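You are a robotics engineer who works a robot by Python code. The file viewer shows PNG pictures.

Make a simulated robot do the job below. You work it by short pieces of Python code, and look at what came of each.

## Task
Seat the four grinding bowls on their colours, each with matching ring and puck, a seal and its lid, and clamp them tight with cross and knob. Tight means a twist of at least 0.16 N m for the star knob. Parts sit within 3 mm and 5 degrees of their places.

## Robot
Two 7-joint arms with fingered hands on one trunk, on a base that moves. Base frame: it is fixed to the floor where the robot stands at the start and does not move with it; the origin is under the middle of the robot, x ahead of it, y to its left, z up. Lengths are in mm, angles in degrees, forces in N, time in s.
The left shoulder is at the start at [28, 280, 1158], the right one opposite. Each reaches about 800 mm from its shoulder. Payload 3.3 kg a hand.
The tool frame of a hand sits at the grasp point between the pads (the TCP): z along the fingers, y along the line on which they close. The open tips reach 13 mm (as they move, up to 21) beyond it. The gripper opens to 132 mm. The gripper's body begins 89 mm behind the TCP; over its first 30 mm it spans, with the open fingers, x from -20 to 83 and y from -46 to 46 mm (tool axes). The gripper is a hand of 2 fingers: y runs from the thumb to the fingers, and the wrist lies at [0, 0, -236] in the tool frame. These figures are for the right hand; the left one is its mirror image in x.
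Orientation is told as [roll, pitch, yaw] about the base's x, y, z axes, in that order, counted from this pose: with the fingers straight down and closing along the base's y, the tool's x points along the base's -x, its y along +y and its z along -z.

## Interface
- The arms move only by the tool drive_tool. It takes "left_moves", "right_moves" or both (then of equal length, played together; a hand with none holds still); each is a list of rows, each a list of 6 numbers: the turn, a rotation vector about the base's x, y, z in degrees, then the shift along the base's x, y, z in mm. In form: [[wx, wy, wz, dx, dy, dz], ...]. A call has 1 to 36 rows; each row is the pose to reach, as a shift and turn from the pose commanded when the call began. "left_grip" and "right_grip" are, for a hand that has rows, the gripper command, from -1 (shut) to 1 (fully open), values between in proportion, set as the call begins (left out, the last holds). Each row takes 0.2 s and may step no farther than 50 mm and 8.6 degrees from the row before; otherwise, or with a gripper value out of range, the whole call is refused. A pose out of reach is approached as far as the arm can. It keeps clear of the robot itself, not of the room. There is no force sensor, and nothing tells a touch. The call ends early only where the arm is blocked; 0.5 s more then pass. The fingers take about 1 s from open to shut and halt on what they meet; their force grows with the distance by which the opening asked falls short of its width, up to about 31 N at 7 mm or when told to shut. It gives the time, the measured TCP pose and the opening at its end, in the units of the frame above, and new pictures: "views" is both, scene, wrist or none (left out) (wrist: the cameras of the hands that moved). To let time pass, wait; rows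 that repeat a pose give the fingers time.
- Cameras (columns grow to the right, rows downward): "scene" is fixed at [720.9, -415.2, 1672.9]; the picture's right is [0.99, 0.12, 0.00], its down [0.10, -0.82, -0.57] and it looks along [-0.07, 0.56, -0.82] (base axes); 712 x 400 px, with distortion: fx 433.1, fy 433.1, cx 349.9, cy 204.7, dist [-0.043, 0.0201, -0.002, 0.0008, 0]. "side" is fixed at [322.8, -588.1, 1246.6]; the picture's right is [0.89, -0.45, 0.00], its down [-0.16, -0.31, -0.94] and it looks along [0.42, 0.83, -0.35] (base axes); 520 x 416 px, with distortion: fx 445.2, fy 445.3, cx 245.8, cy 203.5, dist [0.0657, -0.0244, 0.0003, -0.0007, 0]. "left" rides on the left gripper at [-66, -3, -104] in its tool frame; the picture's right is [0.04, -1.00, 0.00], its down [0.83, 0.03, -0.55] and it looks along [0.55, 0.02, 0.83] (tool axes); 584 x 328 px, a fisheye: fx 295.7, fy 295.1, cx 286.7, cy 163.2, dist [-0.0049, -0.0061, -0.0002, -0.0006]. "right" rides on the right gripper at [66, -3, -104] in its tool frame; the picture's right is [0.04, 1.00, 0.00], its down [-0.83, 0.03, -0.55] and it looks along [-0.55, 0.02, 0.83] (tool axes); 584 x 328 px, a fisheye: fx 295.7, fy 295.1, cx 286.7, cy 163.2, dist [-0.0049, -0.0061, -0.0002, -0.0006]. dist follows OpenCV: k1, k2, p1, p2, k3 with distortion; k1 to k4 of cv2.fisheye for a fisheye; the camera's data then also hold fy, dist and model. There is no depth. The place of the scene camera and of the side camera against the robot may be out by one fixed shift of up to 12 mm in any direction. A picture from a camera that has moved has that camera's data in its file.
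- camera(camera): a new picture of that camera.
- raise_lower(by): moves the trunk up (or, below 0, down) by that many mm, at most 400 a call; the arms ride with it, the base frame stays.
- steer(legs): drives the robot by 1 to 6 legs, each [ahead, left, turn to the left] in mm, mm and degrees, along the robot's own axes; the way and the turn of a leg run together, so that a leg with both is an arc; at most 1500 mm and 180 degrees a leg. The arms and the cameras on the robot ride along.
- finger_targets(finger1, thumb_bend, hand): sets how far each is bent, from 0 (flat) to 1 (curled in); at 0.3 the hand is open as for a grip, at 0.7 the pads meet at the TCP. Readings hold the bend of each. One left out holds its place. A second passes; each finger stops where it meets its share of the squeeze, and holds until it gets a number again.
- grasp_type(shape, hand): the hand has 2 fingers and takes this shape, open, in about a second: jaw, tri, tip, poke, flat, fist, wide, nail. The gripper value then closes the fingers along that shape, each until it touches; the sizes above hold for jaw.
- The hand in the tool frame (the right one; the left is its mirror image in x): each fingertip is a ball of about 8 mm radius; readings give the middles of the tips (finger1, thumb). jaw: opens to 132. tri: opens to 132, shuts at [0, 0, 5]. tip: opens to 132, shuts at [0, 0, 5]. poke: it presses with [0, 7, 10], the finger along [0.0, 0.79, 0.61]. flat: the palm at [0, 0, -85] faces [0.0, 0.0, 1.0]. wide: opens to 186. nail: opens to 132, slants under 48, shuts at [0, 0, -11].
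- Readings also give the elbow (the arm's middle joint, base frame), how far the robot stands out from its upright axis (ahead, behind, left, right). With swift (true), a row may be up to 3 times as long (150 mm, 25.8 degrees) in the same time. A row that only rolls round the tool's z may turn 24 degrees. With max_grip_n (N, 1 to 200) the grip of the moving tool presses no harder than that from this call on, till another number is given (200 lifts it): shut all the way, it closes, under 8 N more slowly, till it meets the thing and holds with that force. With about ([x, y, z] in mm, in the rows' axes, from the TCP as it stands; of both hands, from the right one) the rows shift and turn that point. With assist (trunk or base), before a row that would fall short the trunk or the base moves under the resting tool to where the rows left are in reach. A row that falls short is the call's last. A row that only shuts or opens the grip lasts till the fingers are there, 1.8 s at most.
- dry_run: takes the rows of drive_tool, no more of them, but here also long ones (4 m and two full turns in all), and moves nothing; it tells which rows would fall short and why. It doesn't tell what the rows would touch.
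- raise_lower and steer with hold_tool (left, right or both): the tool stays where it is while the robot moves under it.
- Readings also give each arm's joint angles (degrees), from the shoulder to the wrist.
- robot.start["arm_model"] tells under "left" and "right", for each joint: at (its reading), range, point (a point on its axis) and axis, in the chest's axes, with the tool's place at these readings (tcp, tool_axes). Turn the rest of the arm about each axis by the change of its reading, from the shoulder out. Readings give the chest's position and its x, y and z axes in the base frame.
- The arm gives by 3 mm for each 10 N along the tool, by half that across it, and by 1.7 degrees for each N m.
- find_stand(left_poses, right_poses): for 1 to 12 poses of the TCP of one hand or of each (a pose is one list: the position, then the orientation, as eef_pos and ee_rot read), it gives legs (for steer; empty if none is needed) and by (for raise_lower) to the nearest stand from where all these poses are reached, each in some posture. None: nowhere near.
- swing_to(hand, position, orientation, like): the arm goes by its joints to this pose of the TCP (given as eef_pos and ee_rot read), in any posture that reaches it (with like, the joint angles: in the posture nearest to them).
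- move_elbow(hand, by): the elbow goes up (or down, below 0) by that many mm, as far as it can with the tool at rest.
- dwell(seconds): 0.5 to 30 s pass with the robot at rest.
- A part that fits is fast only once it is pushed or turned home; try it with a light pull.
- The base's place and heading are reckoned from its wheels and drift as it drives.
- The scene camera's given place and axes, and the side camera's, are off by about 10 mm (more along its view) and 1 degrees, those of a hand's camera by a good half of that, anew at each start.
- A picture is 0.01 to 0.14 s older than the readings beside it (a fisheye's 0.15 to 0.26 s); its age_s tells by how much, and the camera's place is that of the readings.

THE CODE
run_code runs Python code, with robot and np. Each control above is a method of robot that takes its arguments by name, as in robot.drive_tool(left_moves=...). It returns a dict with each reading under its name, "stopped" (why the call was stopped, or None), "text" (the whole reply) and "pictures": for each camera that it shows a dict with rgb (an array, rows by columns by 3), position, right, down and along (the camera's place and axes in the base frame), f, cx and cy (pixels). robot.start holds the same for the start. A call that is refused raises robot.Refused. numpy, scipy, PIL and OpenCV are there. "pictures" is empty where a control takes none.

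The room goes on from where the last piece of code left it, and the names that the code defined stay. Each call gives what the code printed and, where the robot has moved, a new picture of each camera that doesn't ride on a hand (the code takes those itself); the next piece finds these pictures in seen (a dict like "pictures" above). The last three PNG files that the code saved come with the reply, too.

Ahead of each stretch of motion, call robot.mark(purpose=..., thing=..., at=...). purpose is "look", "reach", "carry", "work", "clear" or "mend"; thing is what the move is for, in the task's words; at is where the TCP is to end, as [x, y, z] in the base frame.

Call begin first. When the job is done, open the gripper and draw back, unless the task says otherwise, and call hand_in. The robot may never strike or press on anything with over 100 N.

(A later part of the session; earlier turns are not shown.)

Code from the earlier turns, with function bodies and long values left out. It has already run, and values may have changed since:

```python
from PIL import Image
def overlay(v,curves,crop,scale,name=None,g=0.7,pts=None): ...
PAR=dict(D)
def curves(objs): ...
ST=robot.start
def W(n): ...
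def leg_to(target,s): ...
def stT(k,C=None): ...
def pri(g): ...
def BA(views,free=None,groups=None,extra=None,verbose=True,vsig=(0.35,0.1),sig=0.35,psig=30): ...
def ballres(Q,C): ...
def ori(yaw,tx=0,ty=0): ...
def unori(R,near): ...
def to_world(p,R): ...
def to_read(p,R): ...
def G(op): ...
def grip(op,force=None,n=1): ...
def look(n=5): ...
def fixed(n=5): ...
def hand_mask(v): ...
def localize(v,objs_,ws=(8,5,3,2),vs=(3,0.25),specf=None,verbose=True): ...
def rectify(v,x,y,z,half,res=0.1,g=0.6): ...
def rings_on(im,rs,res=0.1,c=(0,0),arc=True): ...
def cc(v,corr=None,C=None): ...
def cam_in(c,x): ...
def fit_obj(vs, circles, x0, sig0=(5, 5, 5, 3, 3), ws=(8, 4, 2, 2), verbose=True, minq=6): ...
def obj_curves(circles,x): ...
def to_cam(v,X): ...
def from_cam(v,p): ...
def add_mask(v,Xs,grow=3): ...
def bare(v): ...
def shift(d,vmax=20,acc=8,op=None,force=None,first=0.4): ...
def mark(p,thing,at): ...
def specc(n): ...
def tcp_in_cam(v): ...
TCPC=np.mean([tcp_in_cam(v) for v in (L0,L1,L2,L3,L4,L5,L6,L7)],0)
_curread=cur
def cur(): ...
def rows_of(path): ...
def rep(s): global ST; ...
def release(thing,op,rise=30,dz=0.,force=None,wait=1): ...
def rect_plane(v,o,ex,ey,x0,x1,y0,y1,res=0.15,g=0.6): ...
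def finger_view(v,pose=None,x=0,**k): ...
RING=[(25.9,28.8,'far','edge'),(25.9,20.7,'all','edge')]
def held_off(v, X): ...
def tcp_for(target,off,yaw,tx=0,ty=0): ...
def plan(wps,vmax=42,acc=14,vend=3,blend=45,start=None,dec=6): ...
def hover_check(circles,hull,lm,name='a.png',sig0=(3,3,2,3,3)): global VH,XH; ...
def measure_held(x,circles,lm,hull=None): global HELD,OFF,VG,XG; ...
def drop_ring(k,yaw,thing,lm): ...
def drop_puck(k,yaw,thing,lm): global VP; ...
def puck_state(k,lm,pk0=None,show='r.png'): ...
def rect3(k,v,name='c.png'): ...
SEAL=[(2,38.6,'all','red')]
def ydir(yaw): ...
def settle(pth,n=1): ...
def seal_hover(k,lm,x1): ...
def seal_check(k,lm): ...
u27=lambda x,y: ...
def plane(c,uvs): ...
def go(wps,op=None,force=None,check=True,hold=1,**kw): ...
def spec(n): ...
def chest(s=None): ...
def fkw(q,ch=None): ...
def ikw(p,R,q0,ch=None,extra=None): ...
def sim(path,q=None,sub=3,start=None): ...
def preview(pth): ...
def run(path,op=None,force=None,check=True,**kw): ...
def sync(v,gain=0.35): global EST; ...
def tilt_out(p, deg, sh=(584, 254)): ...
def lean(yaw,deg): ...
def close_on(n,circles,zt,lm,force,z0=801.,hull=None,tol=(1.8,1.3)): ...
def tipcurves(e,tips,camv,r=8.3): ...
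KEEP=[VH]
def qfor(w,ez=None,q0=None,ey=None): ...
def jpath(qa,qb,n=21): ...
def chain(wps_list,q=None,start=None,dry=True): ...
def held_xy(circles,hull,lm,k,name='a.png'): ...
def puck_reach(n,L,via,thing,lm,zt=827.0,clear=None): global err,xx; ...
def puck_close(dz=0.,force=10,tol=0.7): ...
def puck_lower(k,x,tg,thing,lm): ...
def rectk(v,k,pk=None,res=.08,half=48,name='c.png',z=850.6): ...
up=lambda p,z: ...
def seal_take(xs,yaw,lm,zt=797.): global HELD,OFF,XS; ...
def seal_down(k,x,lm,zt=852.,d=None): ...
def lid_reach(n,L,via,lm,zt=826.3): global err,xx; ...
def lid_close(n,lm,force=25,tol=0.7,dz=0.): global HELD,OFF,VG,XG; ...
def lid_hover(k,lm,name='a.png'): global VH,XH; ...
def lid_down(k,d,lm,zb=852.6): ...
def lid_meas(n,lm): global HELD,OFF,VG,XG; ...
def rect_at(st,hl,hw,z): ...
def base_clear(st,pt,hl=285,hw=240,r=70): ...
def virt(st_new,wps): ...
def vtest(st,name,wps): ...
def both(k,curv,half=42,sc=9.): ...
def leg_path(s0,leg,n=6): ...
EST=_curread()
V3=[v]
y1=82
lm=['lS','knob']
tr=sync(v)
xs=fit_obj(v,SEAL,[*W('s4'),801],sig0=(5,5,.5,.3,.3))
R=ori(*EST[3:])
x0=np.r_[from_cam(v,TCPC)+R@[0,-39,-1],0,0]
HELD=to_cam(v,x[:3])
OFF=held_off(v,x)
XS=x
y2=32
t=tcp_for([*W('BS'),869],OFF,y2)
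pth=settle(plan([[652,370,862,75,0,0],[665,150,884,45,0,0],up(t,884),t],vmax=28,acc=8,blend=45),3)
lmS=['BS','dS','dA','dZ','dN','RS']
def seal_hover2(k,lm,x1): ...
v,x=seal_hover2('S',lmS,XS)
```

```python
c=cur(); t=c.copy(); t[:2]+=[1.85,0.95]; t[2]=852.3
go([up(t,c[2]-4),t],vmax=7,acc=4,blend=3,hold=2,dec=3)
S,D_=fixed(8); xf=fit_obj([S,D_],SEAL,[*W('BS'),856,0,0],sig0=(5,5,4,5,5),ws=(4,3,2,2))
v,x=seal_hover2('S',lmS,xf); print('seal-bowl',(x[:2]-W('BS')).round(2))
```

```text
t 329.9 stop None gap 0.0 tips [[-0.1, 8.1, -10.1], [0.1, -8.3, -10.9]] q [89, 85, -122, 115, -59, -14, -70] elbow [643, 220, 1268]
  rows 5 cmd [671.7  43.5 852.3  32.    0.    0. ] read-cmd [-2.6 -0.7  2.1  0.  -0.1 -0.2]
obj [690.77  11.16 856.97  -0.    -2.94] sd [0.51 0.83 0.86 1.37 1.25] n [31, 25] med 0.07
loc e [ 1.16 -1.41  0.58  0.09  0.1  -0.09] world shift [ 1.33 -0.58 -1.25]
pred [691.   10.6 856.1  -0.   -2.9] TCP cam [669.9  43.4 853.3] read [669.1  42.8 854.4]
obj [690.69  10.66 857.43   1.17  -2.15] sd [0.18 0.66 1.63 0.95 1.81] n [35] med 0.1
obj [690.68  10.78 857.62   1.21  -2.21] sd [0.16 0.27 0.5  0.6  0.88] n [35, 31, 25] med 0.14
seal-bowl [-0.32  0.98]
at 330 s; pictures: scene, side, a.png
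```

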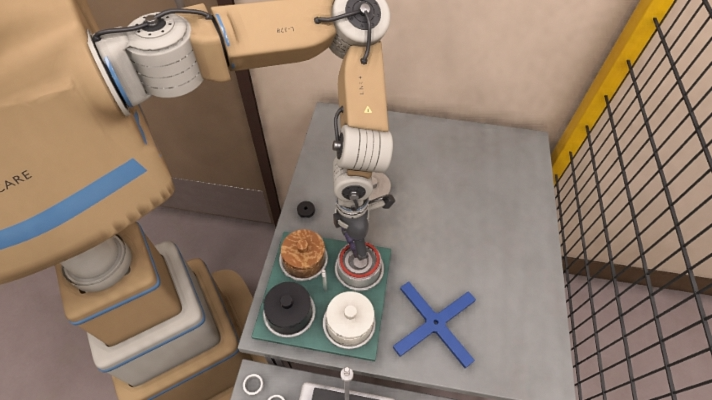

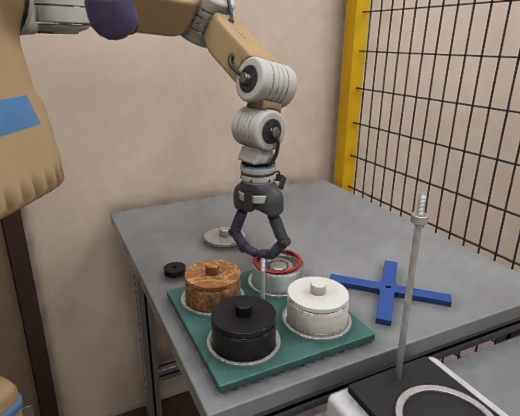

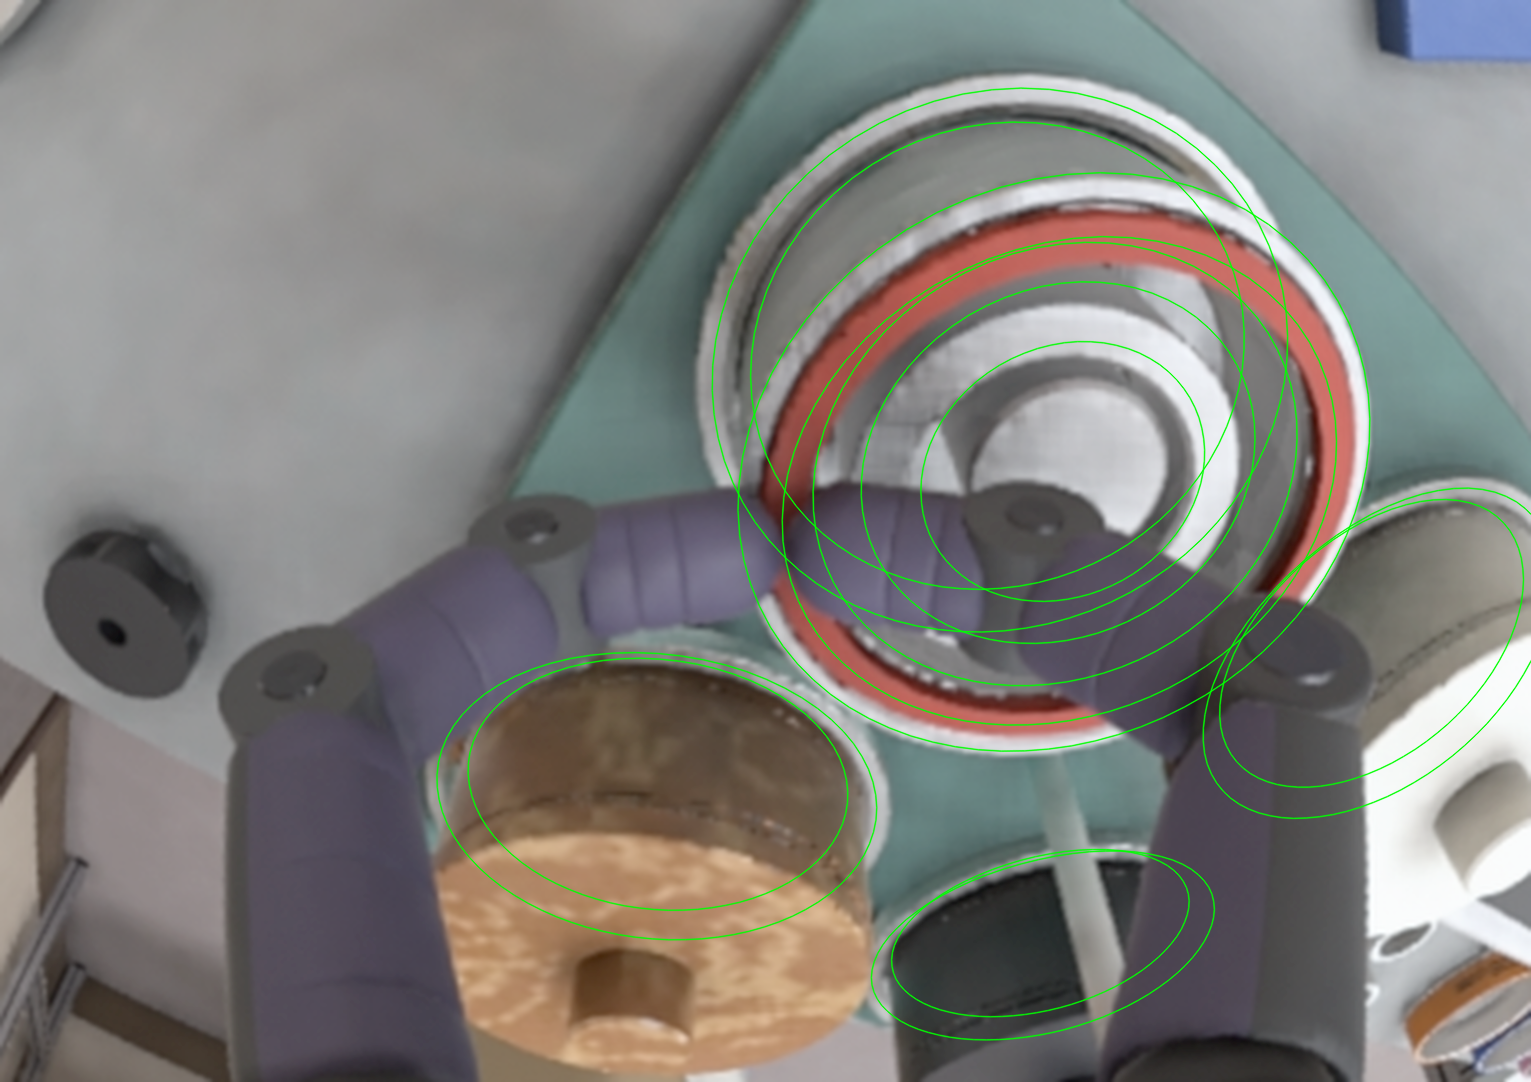

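```python
c=cur(); t=c+[-0.4,-0.75,-1.2,0,0,0]; run(np.array([t,t]),check=False)
S,D_=fixed(8); xf=fit_obj([S,D_],SEAL,[*W('BS'),856,0,0],sig0=(5,5,4,5,5),ws=(4,3,2,2))
v,x=seal_hover2('S',lmS,xf); print('seal-bowl',(x[:2]-W('BS')).round(2))
Image.fromarray(both('S',[])).save('b.png')
```

```text
t 330.4 stop None gap 0.1 tips [[-0.1, 8.1, -10.1], [0.1, -8.3, -10.9]] q [89, 85, -122, 115, -59, -14, -69] elbow [644, 222, 1265]
  rows 2 cmd [671.3  42.8 851.1  32.    0.    0. ] read-cmd [-2.4 -0.3  3.   0.  -0.1 -0.2]
obj [690.74  10.84 855.72   0.11  -1.04] sd [0.51 0.81 0.84 1.3  1.18] n [31, 26] med 0.05
loc e [ 0.81 -1.24  0.33  0.04  0.05 -0.12] world shift [ 1.14 -0.27 -0.95]
pred [690.7  10.5 856.    0.1  -1. ] TCP cam [669.7  43.3 853.2] read [668.9  42.4 854.1]
obj [690.4   10.56 858.45   0.32  -2.61] sd [0.19 0.66 1.6  0.97 1.78] n [34] med 0.09
obj [690.45   9.94 857.18  -0.27  -3.23] sd [0.17 0.34 0.53 0.69 0.97] n [35, 31, 25] med 0.18
seal-bowl [-0.55  0.14]
at 330 s; pictures: scene, side, a.png, b.png
```

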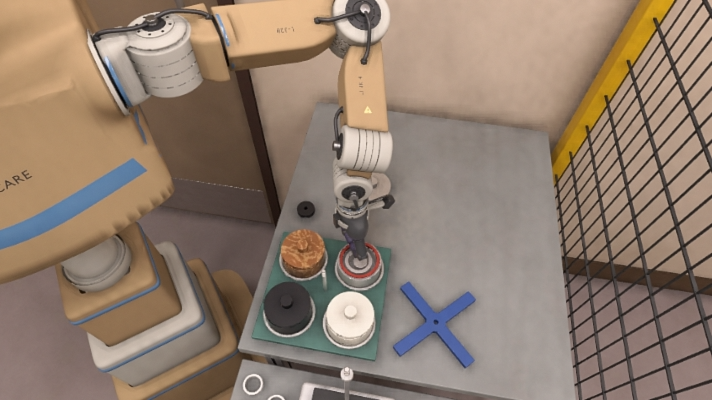

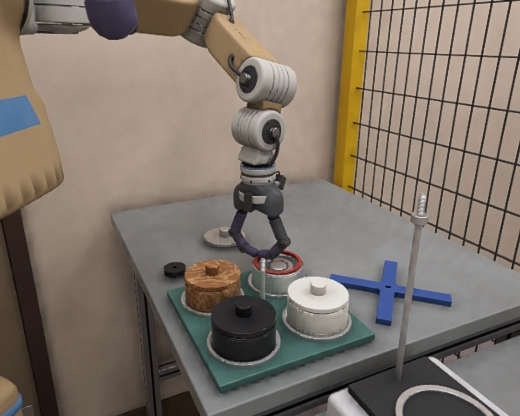

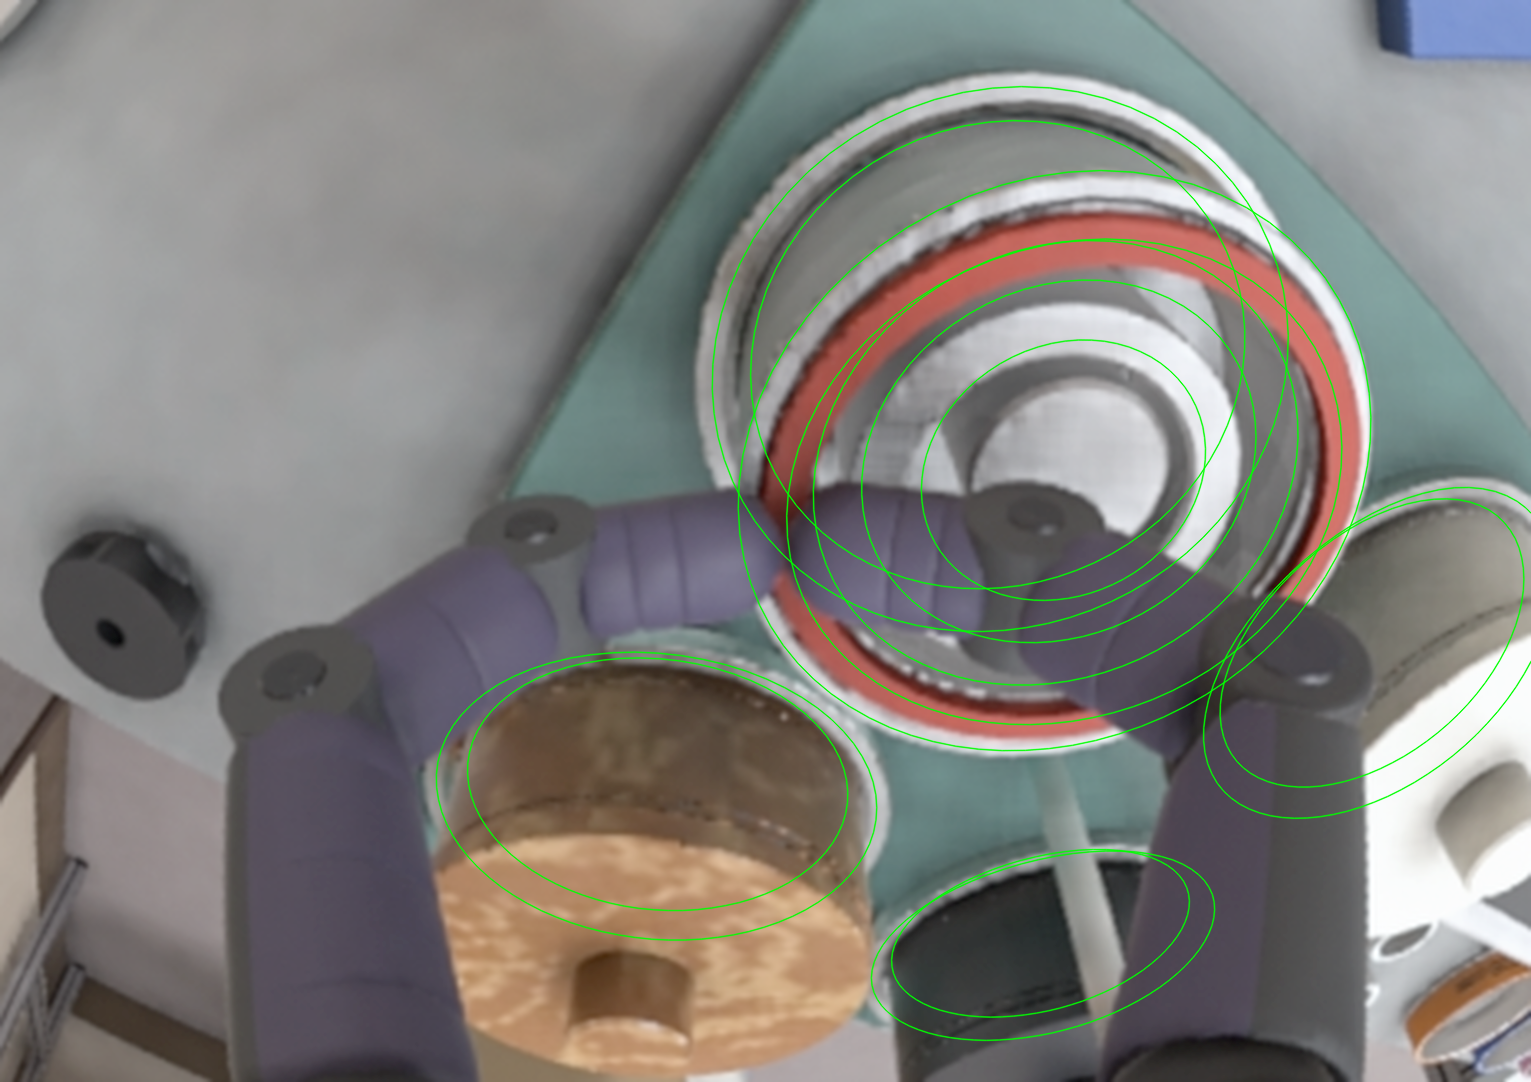

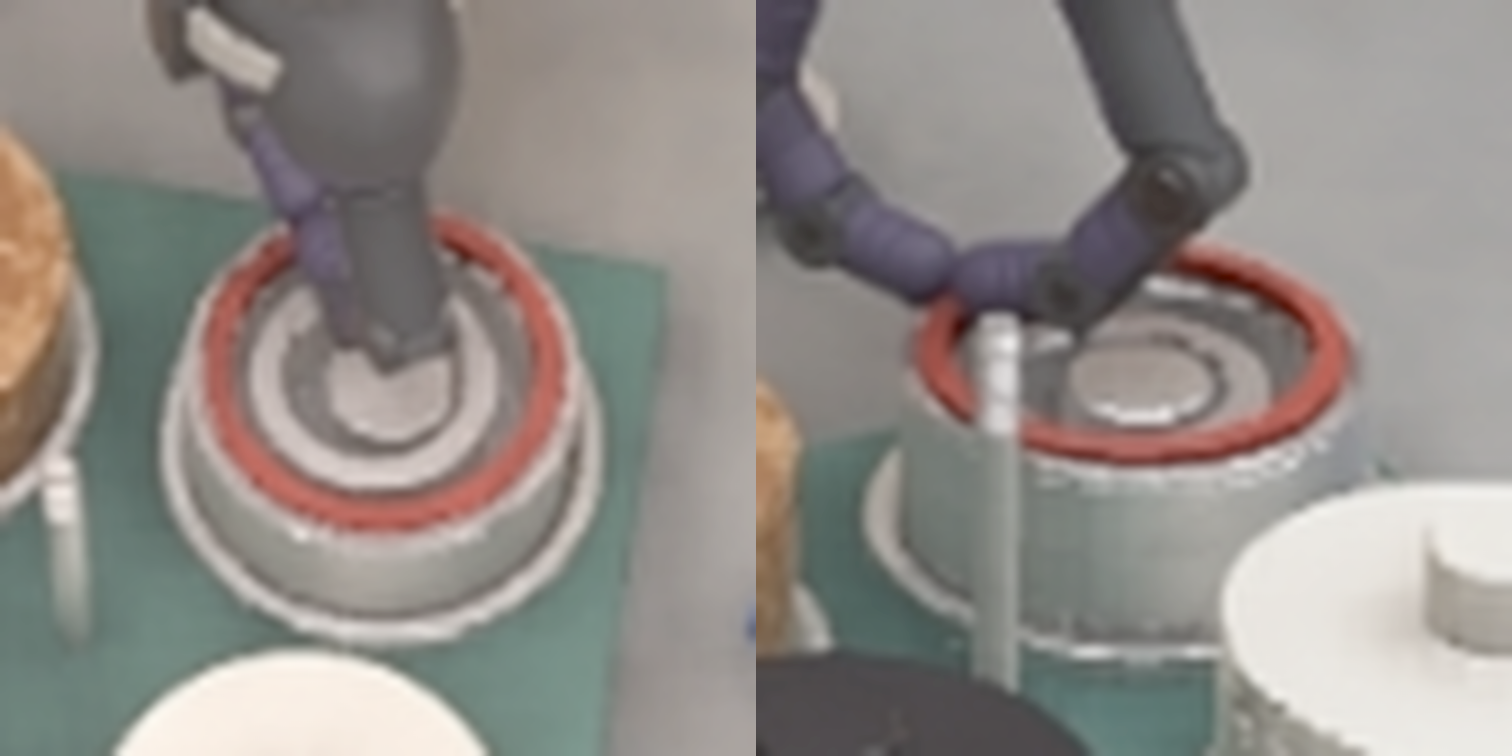

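```python
c=cur(); mark('clear','seal',up(c,897))
grip(15)
go([up(c,880),[672,70,900,36,0,0]],hold=0,blend=12,vmax=25,dec=10)
mark('reach','steel lid',np.r_[W('lS'),826])
s=robot.grasp_type(shape='jaw',hand='left'); rep(s)
v,x=seal_check('S',lmS); PAR['SSx'],PAR['SSy']=x[:2]; KEEP.append(v); V3.append(v)
overlay(v,obj_curves(SEAL,x),(60,0,524,328),3.3,'a.png');
```

```text
t 331.5 stop None gap 15.8 tips [[0.1, 17.7, -10.7], [-0.3, -16.2, -11.1]] q [89, 85, -122, 115, -58, -14, -69] elbow [646, 217, 1266]
t 332.9 stop None gap 15.3 tips [[-0.2, 15.5, -11.4], [-0.3, -16.2, -11.1]] q [95, 95, -115, 122, -73, -11, -67] elbow [617, 262, 1270]
  rows 5 cmd [672.  70. 900.  36.   0.   0.] read-cmd [-2.4 -0.1  1.9 -0.1 -0.2 -0. ]
t 333.8 stop None gap 124.1 tips [[-0.1, 71.0, 6.2], [0.0, -74.2, 4.2]] q [95, 95, -115, 122, -73, -11, -67] elbow [616, 258, 1269]
loc e [ 0.5  -3.34  1.23  0.23  0.18 -0.07] world shift [ 2.03  0.75 -2.87]
obj [691.03  10.04 854.78   0.63  -0.06] sd [0.16 0.22 0.35 0.55 0.67] n [54, 33, 33] med 0.16
bowl [691.    9.8]
at 334 s; pictures: scene, side, b.png, a.png
```

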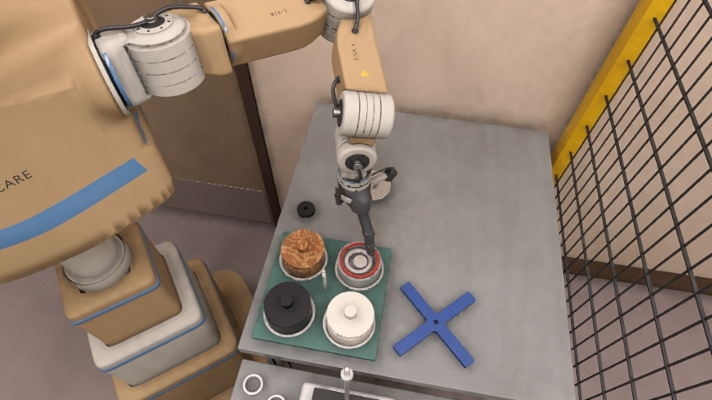

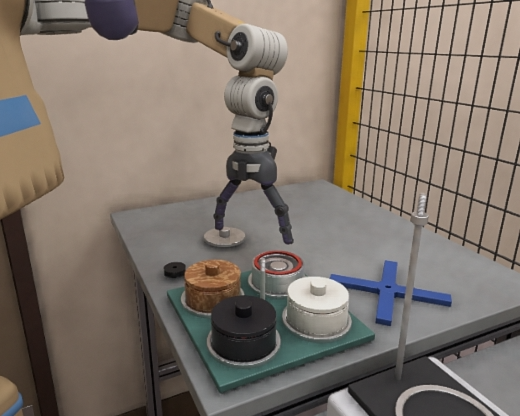

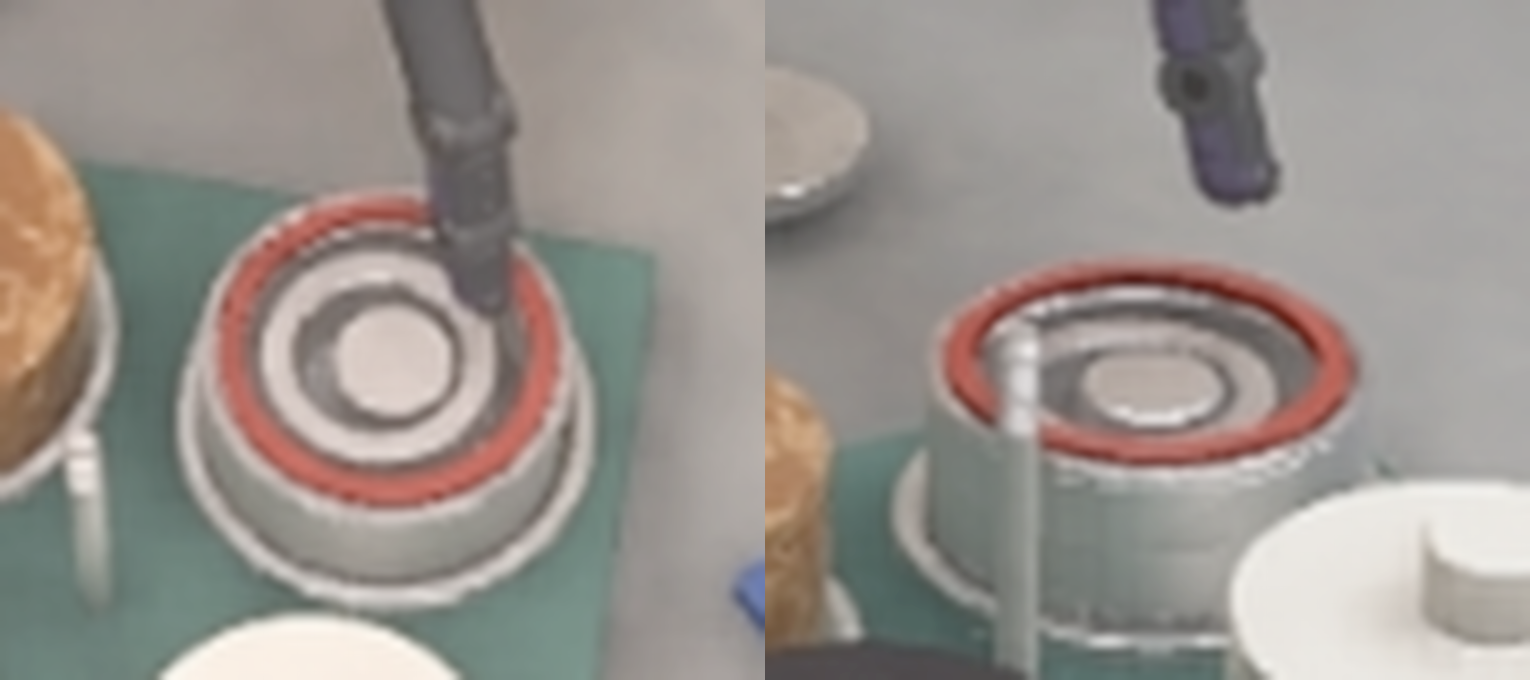

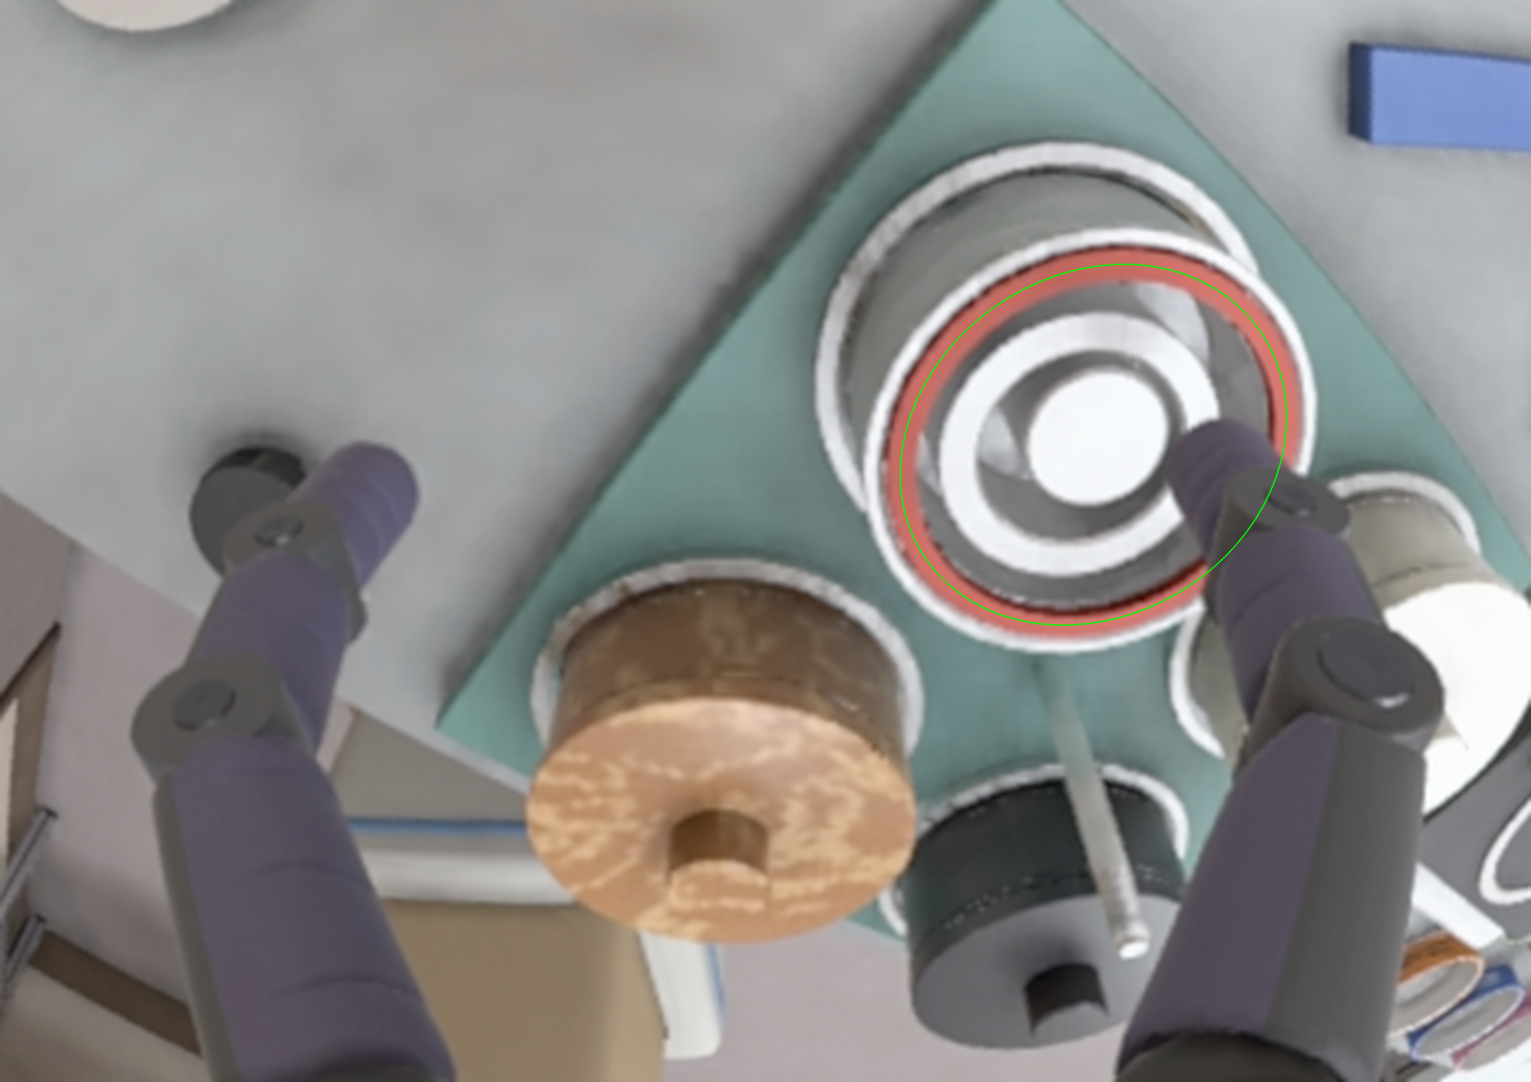

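```python
v=look(); localize(v,['BS','dS','dA','dZ','dN','SS'],ws=(5,3,2,2),vs=(4,.25)); S,D_=fixed(10)
xr=fit_obj(v,RING,[688.5,10.3,825],sig0=(3,3,.2,.2,.2),ws=(5,3,2)); xp=fit_obj(v,[(25.7,14.3,'all','edge')],[692.6,10.2,825],sig0=(3,3,.2,.2,.2),ws=(4,2,2))
xr2=fit_obj([S],RING,xr,sig0=(3,3,.2,.2,.2),ws=(3,2)); xp2=fit_obj([S],[(25.7,14.3,'all','edge')],xp,sig0=(3,3,.2,.2,.2),ws=(3,2))
print('ring',xr[:2]-W('BS'),xr2[:2]-W('BS'),'puck',xp[:2]-W('BS'),xp2[:2]-W('BS'))
def rk(u,res=.12): return rings_on(rectify(u,*W('BS'),850.6,46,res=res,g=1.2),[14.3,20.7,28.8],res=res)
Image.fromarray(np.hstack([rk(v),rk(S)])).save('a.png')
Image.fromarray(np.hstack([rk(V3[-4],.18),rk(V3[-2],.18),rk(KEEP[-4],.18)])).save('b.png')
```

```text
loc e [ 0.08 -2.89  0.5   0.19  0.12 -0.06] world shift [ 1.82  1.12 -2.01]
obj [688.77  11.3  825.04  -0.05   0.02] sd [0.22 0.27 0.2  0.2  0.2 ] n [23, 54] med 0.52
obj [692.39  10.01 825.    -0.     0.  ] sd [0.2  0.25 0.2  0.2  0.2 ] n [42] med 0.08
obj [688.34  10.48 825.04  -0.05   0.02] sd [0.83 0.88 0.2  0.2  0.2 ] n [13, 16] med 0.22
obj [692.31  10.36 825.    -0.     0.  ] sd [0.97 1.14 0.2  0.2  0.2 ] n [14] med 0.13
ring [-2.22832177  1.49647213] [-2.66109878  0.67724698] puck [1.38681927 0.20992821] [1.31168087 0.55974296]
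at 334 s; pictures: a.png, b.png
```

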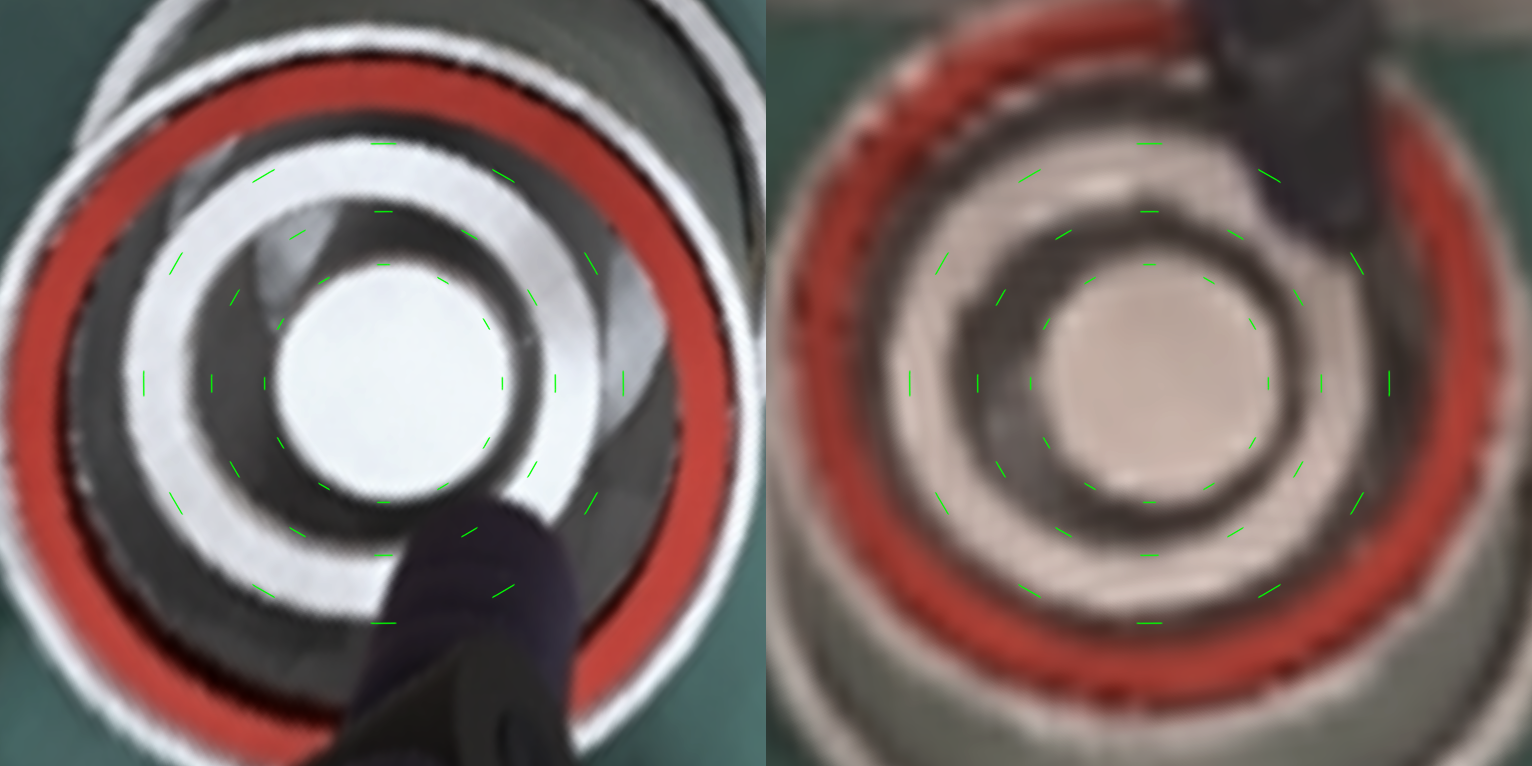

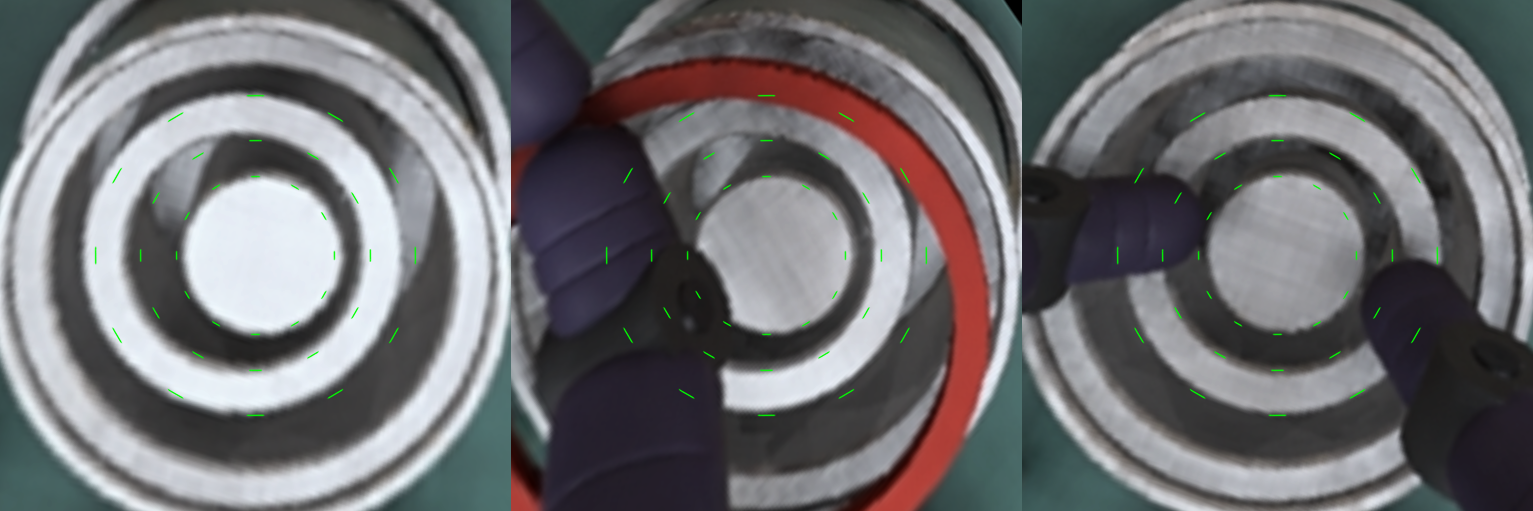

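```python
PAR['RSx'],PAR['RSy']=688.6,10.7; print(from_cam(v,TCPC).round(2),EST.round(2),_curread().round(2))
EST[:2]+=0.8*(from_cam(v,TCPC)[:2]-EST[:2])
g=np.r_[W('BS')+[16.4,-3.9],868,0,0,0]
mark('mend','steel ring',up(g+[3,-1,0,0,0,0],861))
pth=settle(plan([up(g+[-6,12,0,8,0,0],897),up(g,885),g],vmax=16,acc=8,blend=15),2); print(len(pth)); preview(pth); run(pth,op=0,force=20)
lmS=['BS','dS','dA','dZ','dN','SS']
def ringS():
    v=look(); localize(v,lmS,ws=(5,3,2,2),vs=(4,.25)); R=ori(*EST[3:]); ball=from_cam(v,TCPC)+R@np.mean(ST['left_fingertips'],0); print('ball-bowl',(ball-np.r_[W('BS'),0]).round(1))
    S,D_=fixed(8); Image.fromarray(np.hstack([rk(v),rk(S)])).save('a.png'); return v,ball
v,ball=ringS()
```

```text
[670.64  70.01 899.47] [672.  70. 900.  36.   0.   0.] [669.55  69.8  901.73  35.94  -0.05  -0.06]
10
elbow y max 256.0 end q [90, 78, -118, 106, -63, -8, -101] elbow [ 660.  187. 1269.] err 0.0 | ok
t 336.3 stop None gap 80.4 tips [[0.3, 44.1, 5.1], [0.3, -49.4, 5.0]] q [88, 78, -115, 106, -64, -8, -102] elbow [661, 184, 1269]
  rows 10 cmd [707.4   5.9 868.    0.    0.    0. ] read-cmd [-1.3  1.6  2.2 -0.1  0.4  0.2]
loc e [ 0.85 -1.12 -0.62  0.14  0.01 -0.2 ] world shift [ 1.24 -0.89 -0.11]
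ball-bowl [ 14.9  -5.3 863. ]
at 336 s; pictures: scene, side, a.png
```

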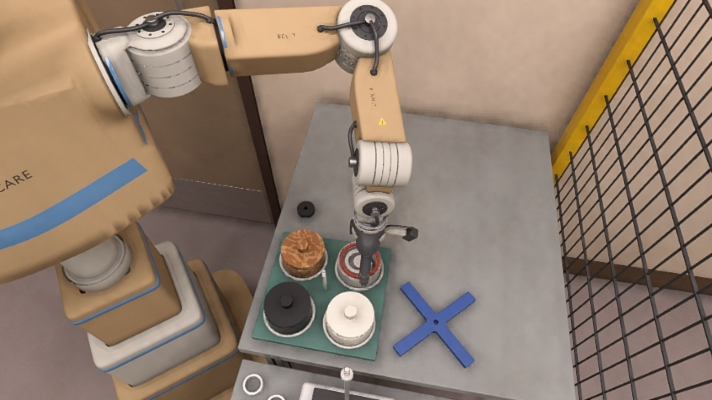

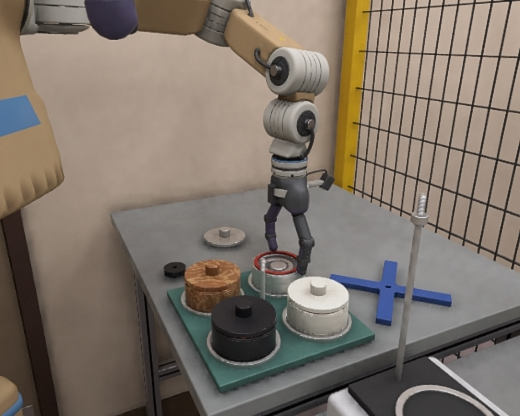

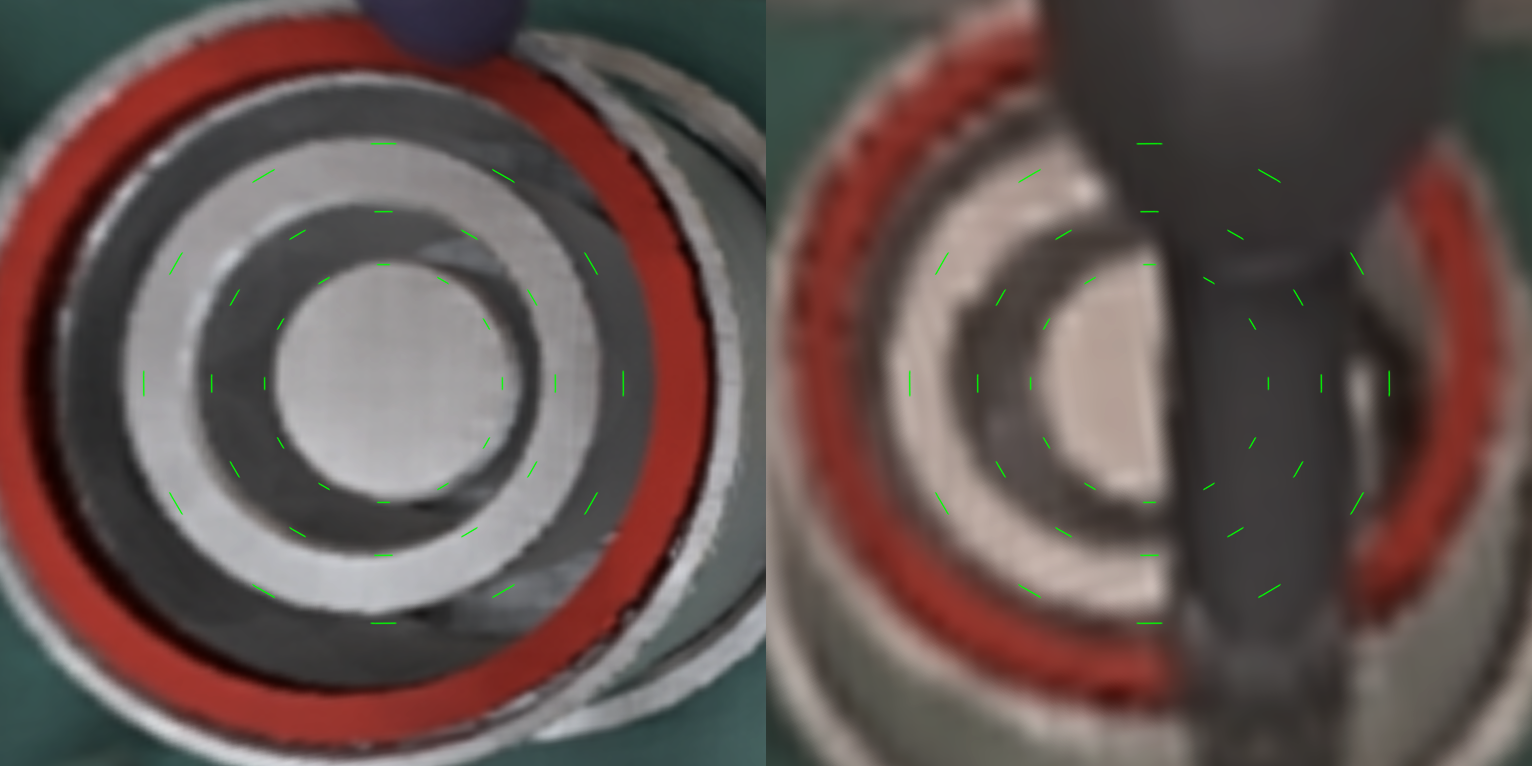

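```python
c=cur(); run(np.array([c+[0,0,7,0,0,0],c+[0,0,13,0,0,0]]),op=84,check=False)
grip(12,force=31)
while ST['left_finger_gap']>16: s=robot.dwell(seconds=0.6); rep(s)
v,ball=ringS()
xs_=fit_obj(v,SEAL,[*W('SS'),855,0,0],sig0=(5,5,1,3,3),ws=(4,3,2))
```

```text
t 337.3 stop None gap 81.9 tips [[0.0, 49.4, 4.9], [-0.3, -50.3, 5.3]] q [90, 79, -114, 108, -67, -7, -101] elbow [661, 191, 1271]
  rows 2 cmd [707.4   5.9 881.    0.    0.    0. ] read-cmd [-1.2  0.3  0.2 -0.1 -0.1  0.2]
t 339.1 stop None gap 12.2 tips [[-0.1, 12.2, 5.6], [-0.4, -13.7, 3.8]] q [90, 79, -114, 108, -67, -7, -101] elbow [661, 191, 1271]
loc e [-2.79 -2.41  1.1   0.03 -0.14 -0.35] world shift [ 1.48  2.74 -2.26]
ball-bowl [ 15.8  -3.3 875.5]
obj [690.89   9.4  855.12  -0.2   -0.07] sd [0.31 0.19 0.63 1.46 0.68] n [38] med 0.1
at 339 s; pictures: scene, side, a.png
```

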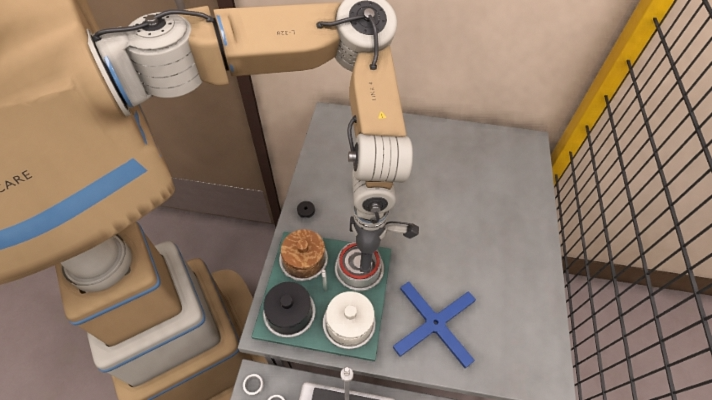

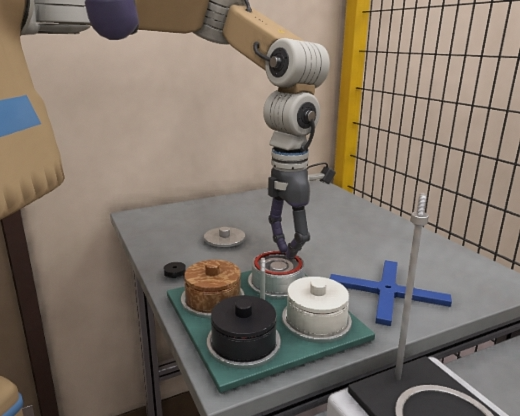

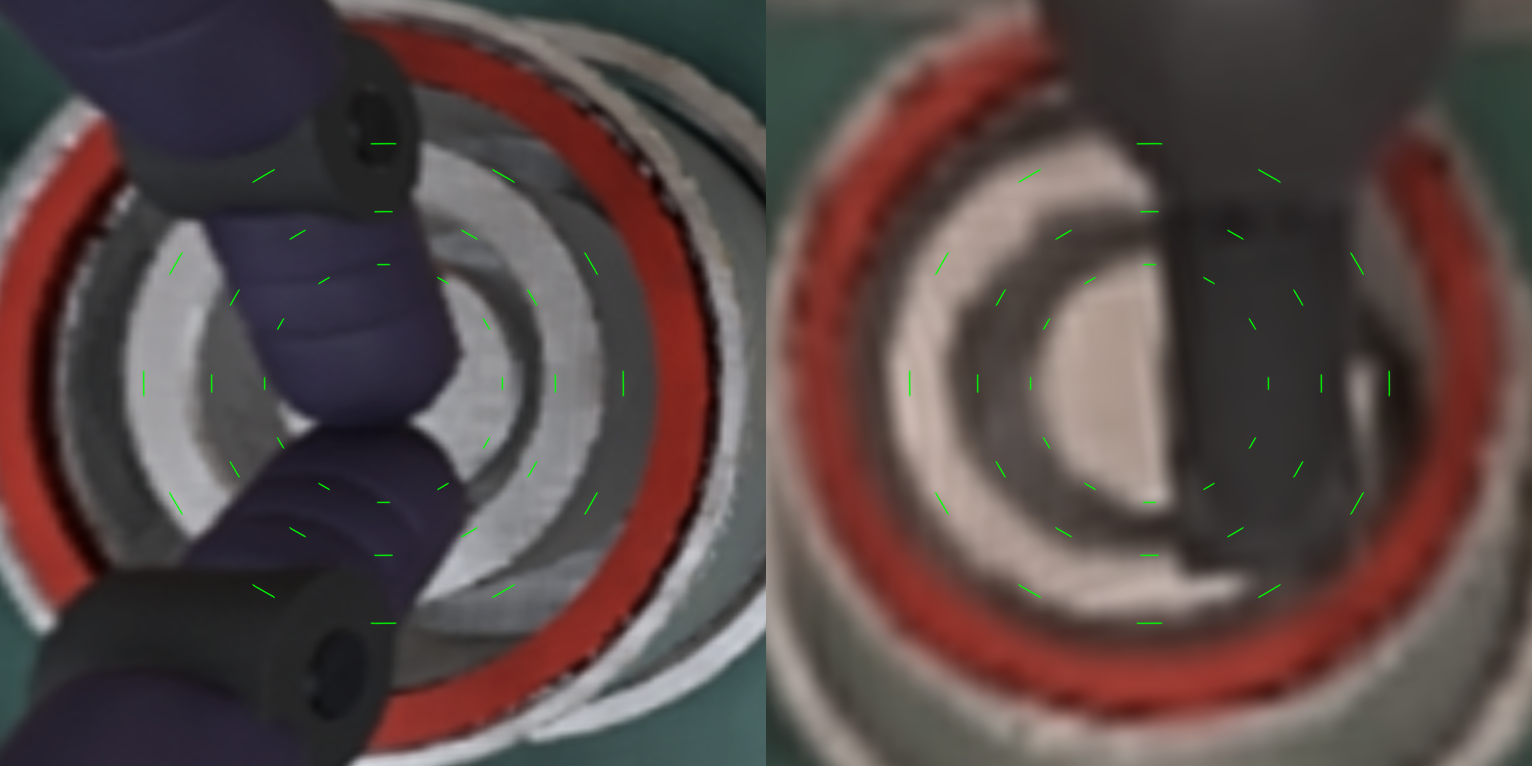

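```python
c=cur(); g=c+[0.9,-0.6,0,0,0,0]
pth=[up(g,877),up(g,872),up(g,868),up(g,865),up(g,863),up(g,862.6)]+[up(g,862.6)+[1.05*k,-0.28*k,0,0,0,0] for k in (1,2,3,4,4,4)]
run(np.array(pth),op=0,force=20,check=False)
v,ball=ringS()
```

```text
t 341.6 stop None gap 0.0 tips [[0.1, 5.0, 4.4], [0.6, -5.1, 4.8]] q [87, 77, -114, 104, -63, -7, -102] elbow [665, 181, 1264]
  rows 12 cmd [712.5   4.2 862.6   0.    0.    0. ] read-cmd [-3.  -0.5  2.8 -0.1  0.   0.2]
loc e [-1.58 -0.58  0.67  0.12 -0.02 -0.23] world shift [ 0.16  1.58 -0.87]
ball-bowl [ 18.9  -4.8 859.2]
at 342 s; pictures: scene, side, a.png
```

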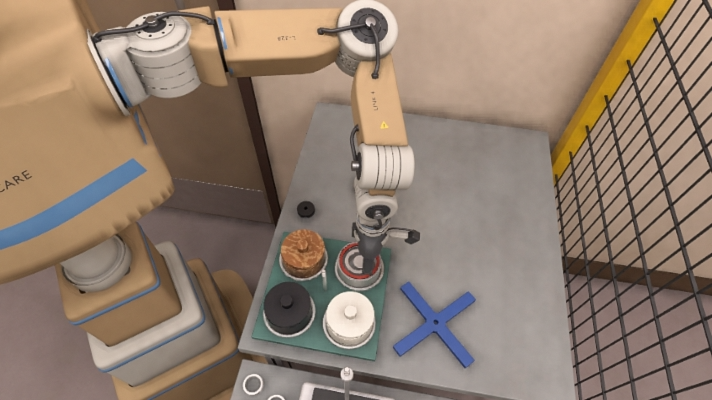

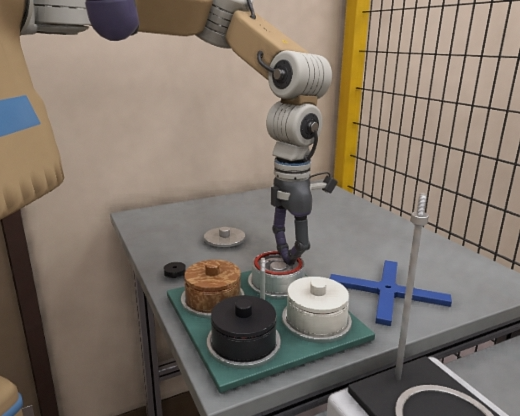

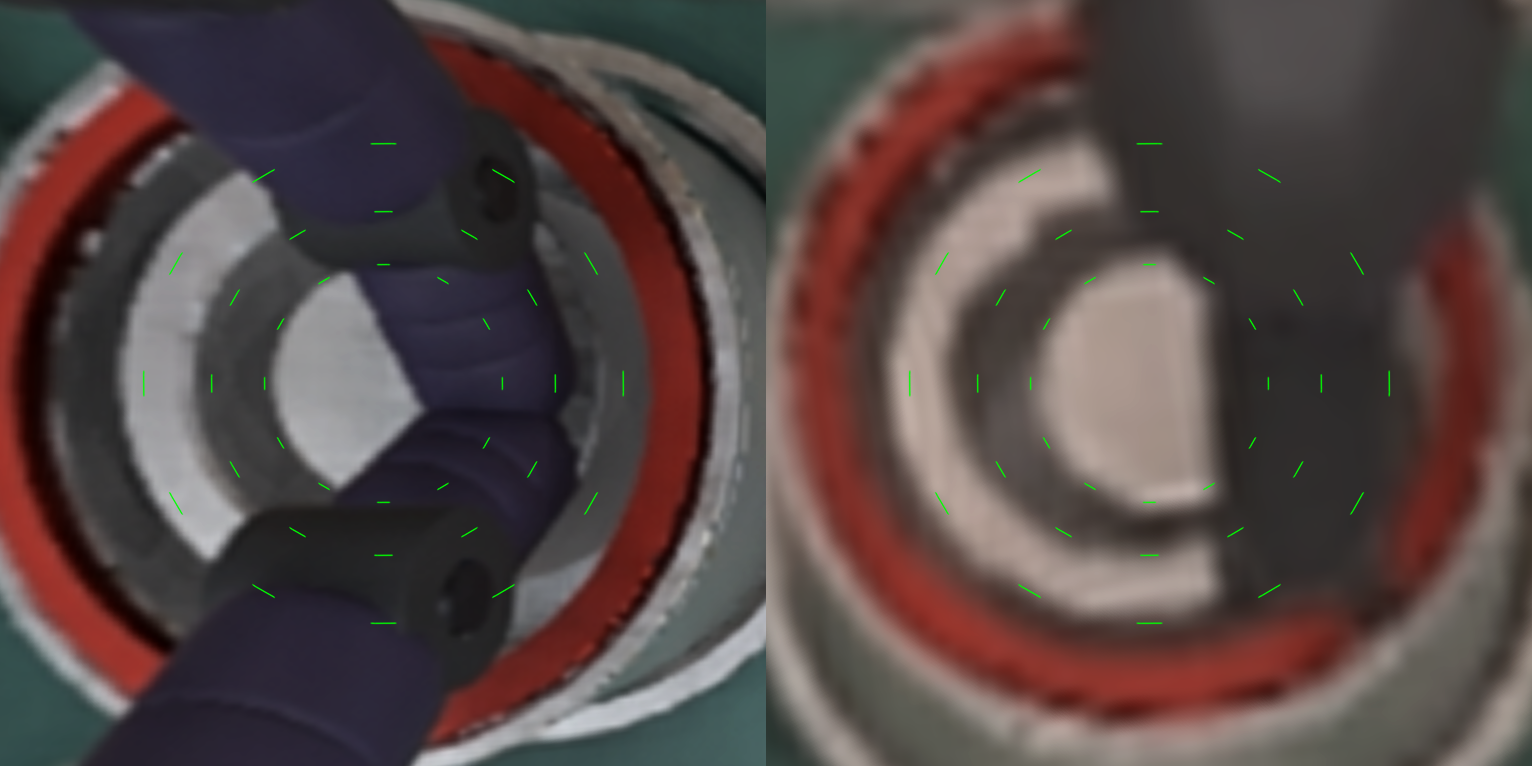

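```python
c=cur(); run(np.array([c+[1.25*k,-0.3*k,0,0,0,0] for k in (1,2,2,2)]),check=False)
v,ball=ringS()
```

```text
t 342.5 stop None gap 0.0 tips [[0.1, 5.0, 4.4], [0.6, -5.1, 4.8]] q [87, 77, -114, 103, -63, -7, -103] elbow [662, 181, 1266]
  rows 4 cmd [715.    3.6 862.6   0.    0.    0. ] read-cmd [-1.1  0.3  2.6 -0.1  0.   0.2]
loc e [ 0.29 -1.22  1.84 -0.06 -0.1  -0.16] world shift [-0.03 -0.29 -2.21]
ball-bowl [ 21.3  -5.5 858.3]
at 343 s; pictures: scene, side, a.png
```

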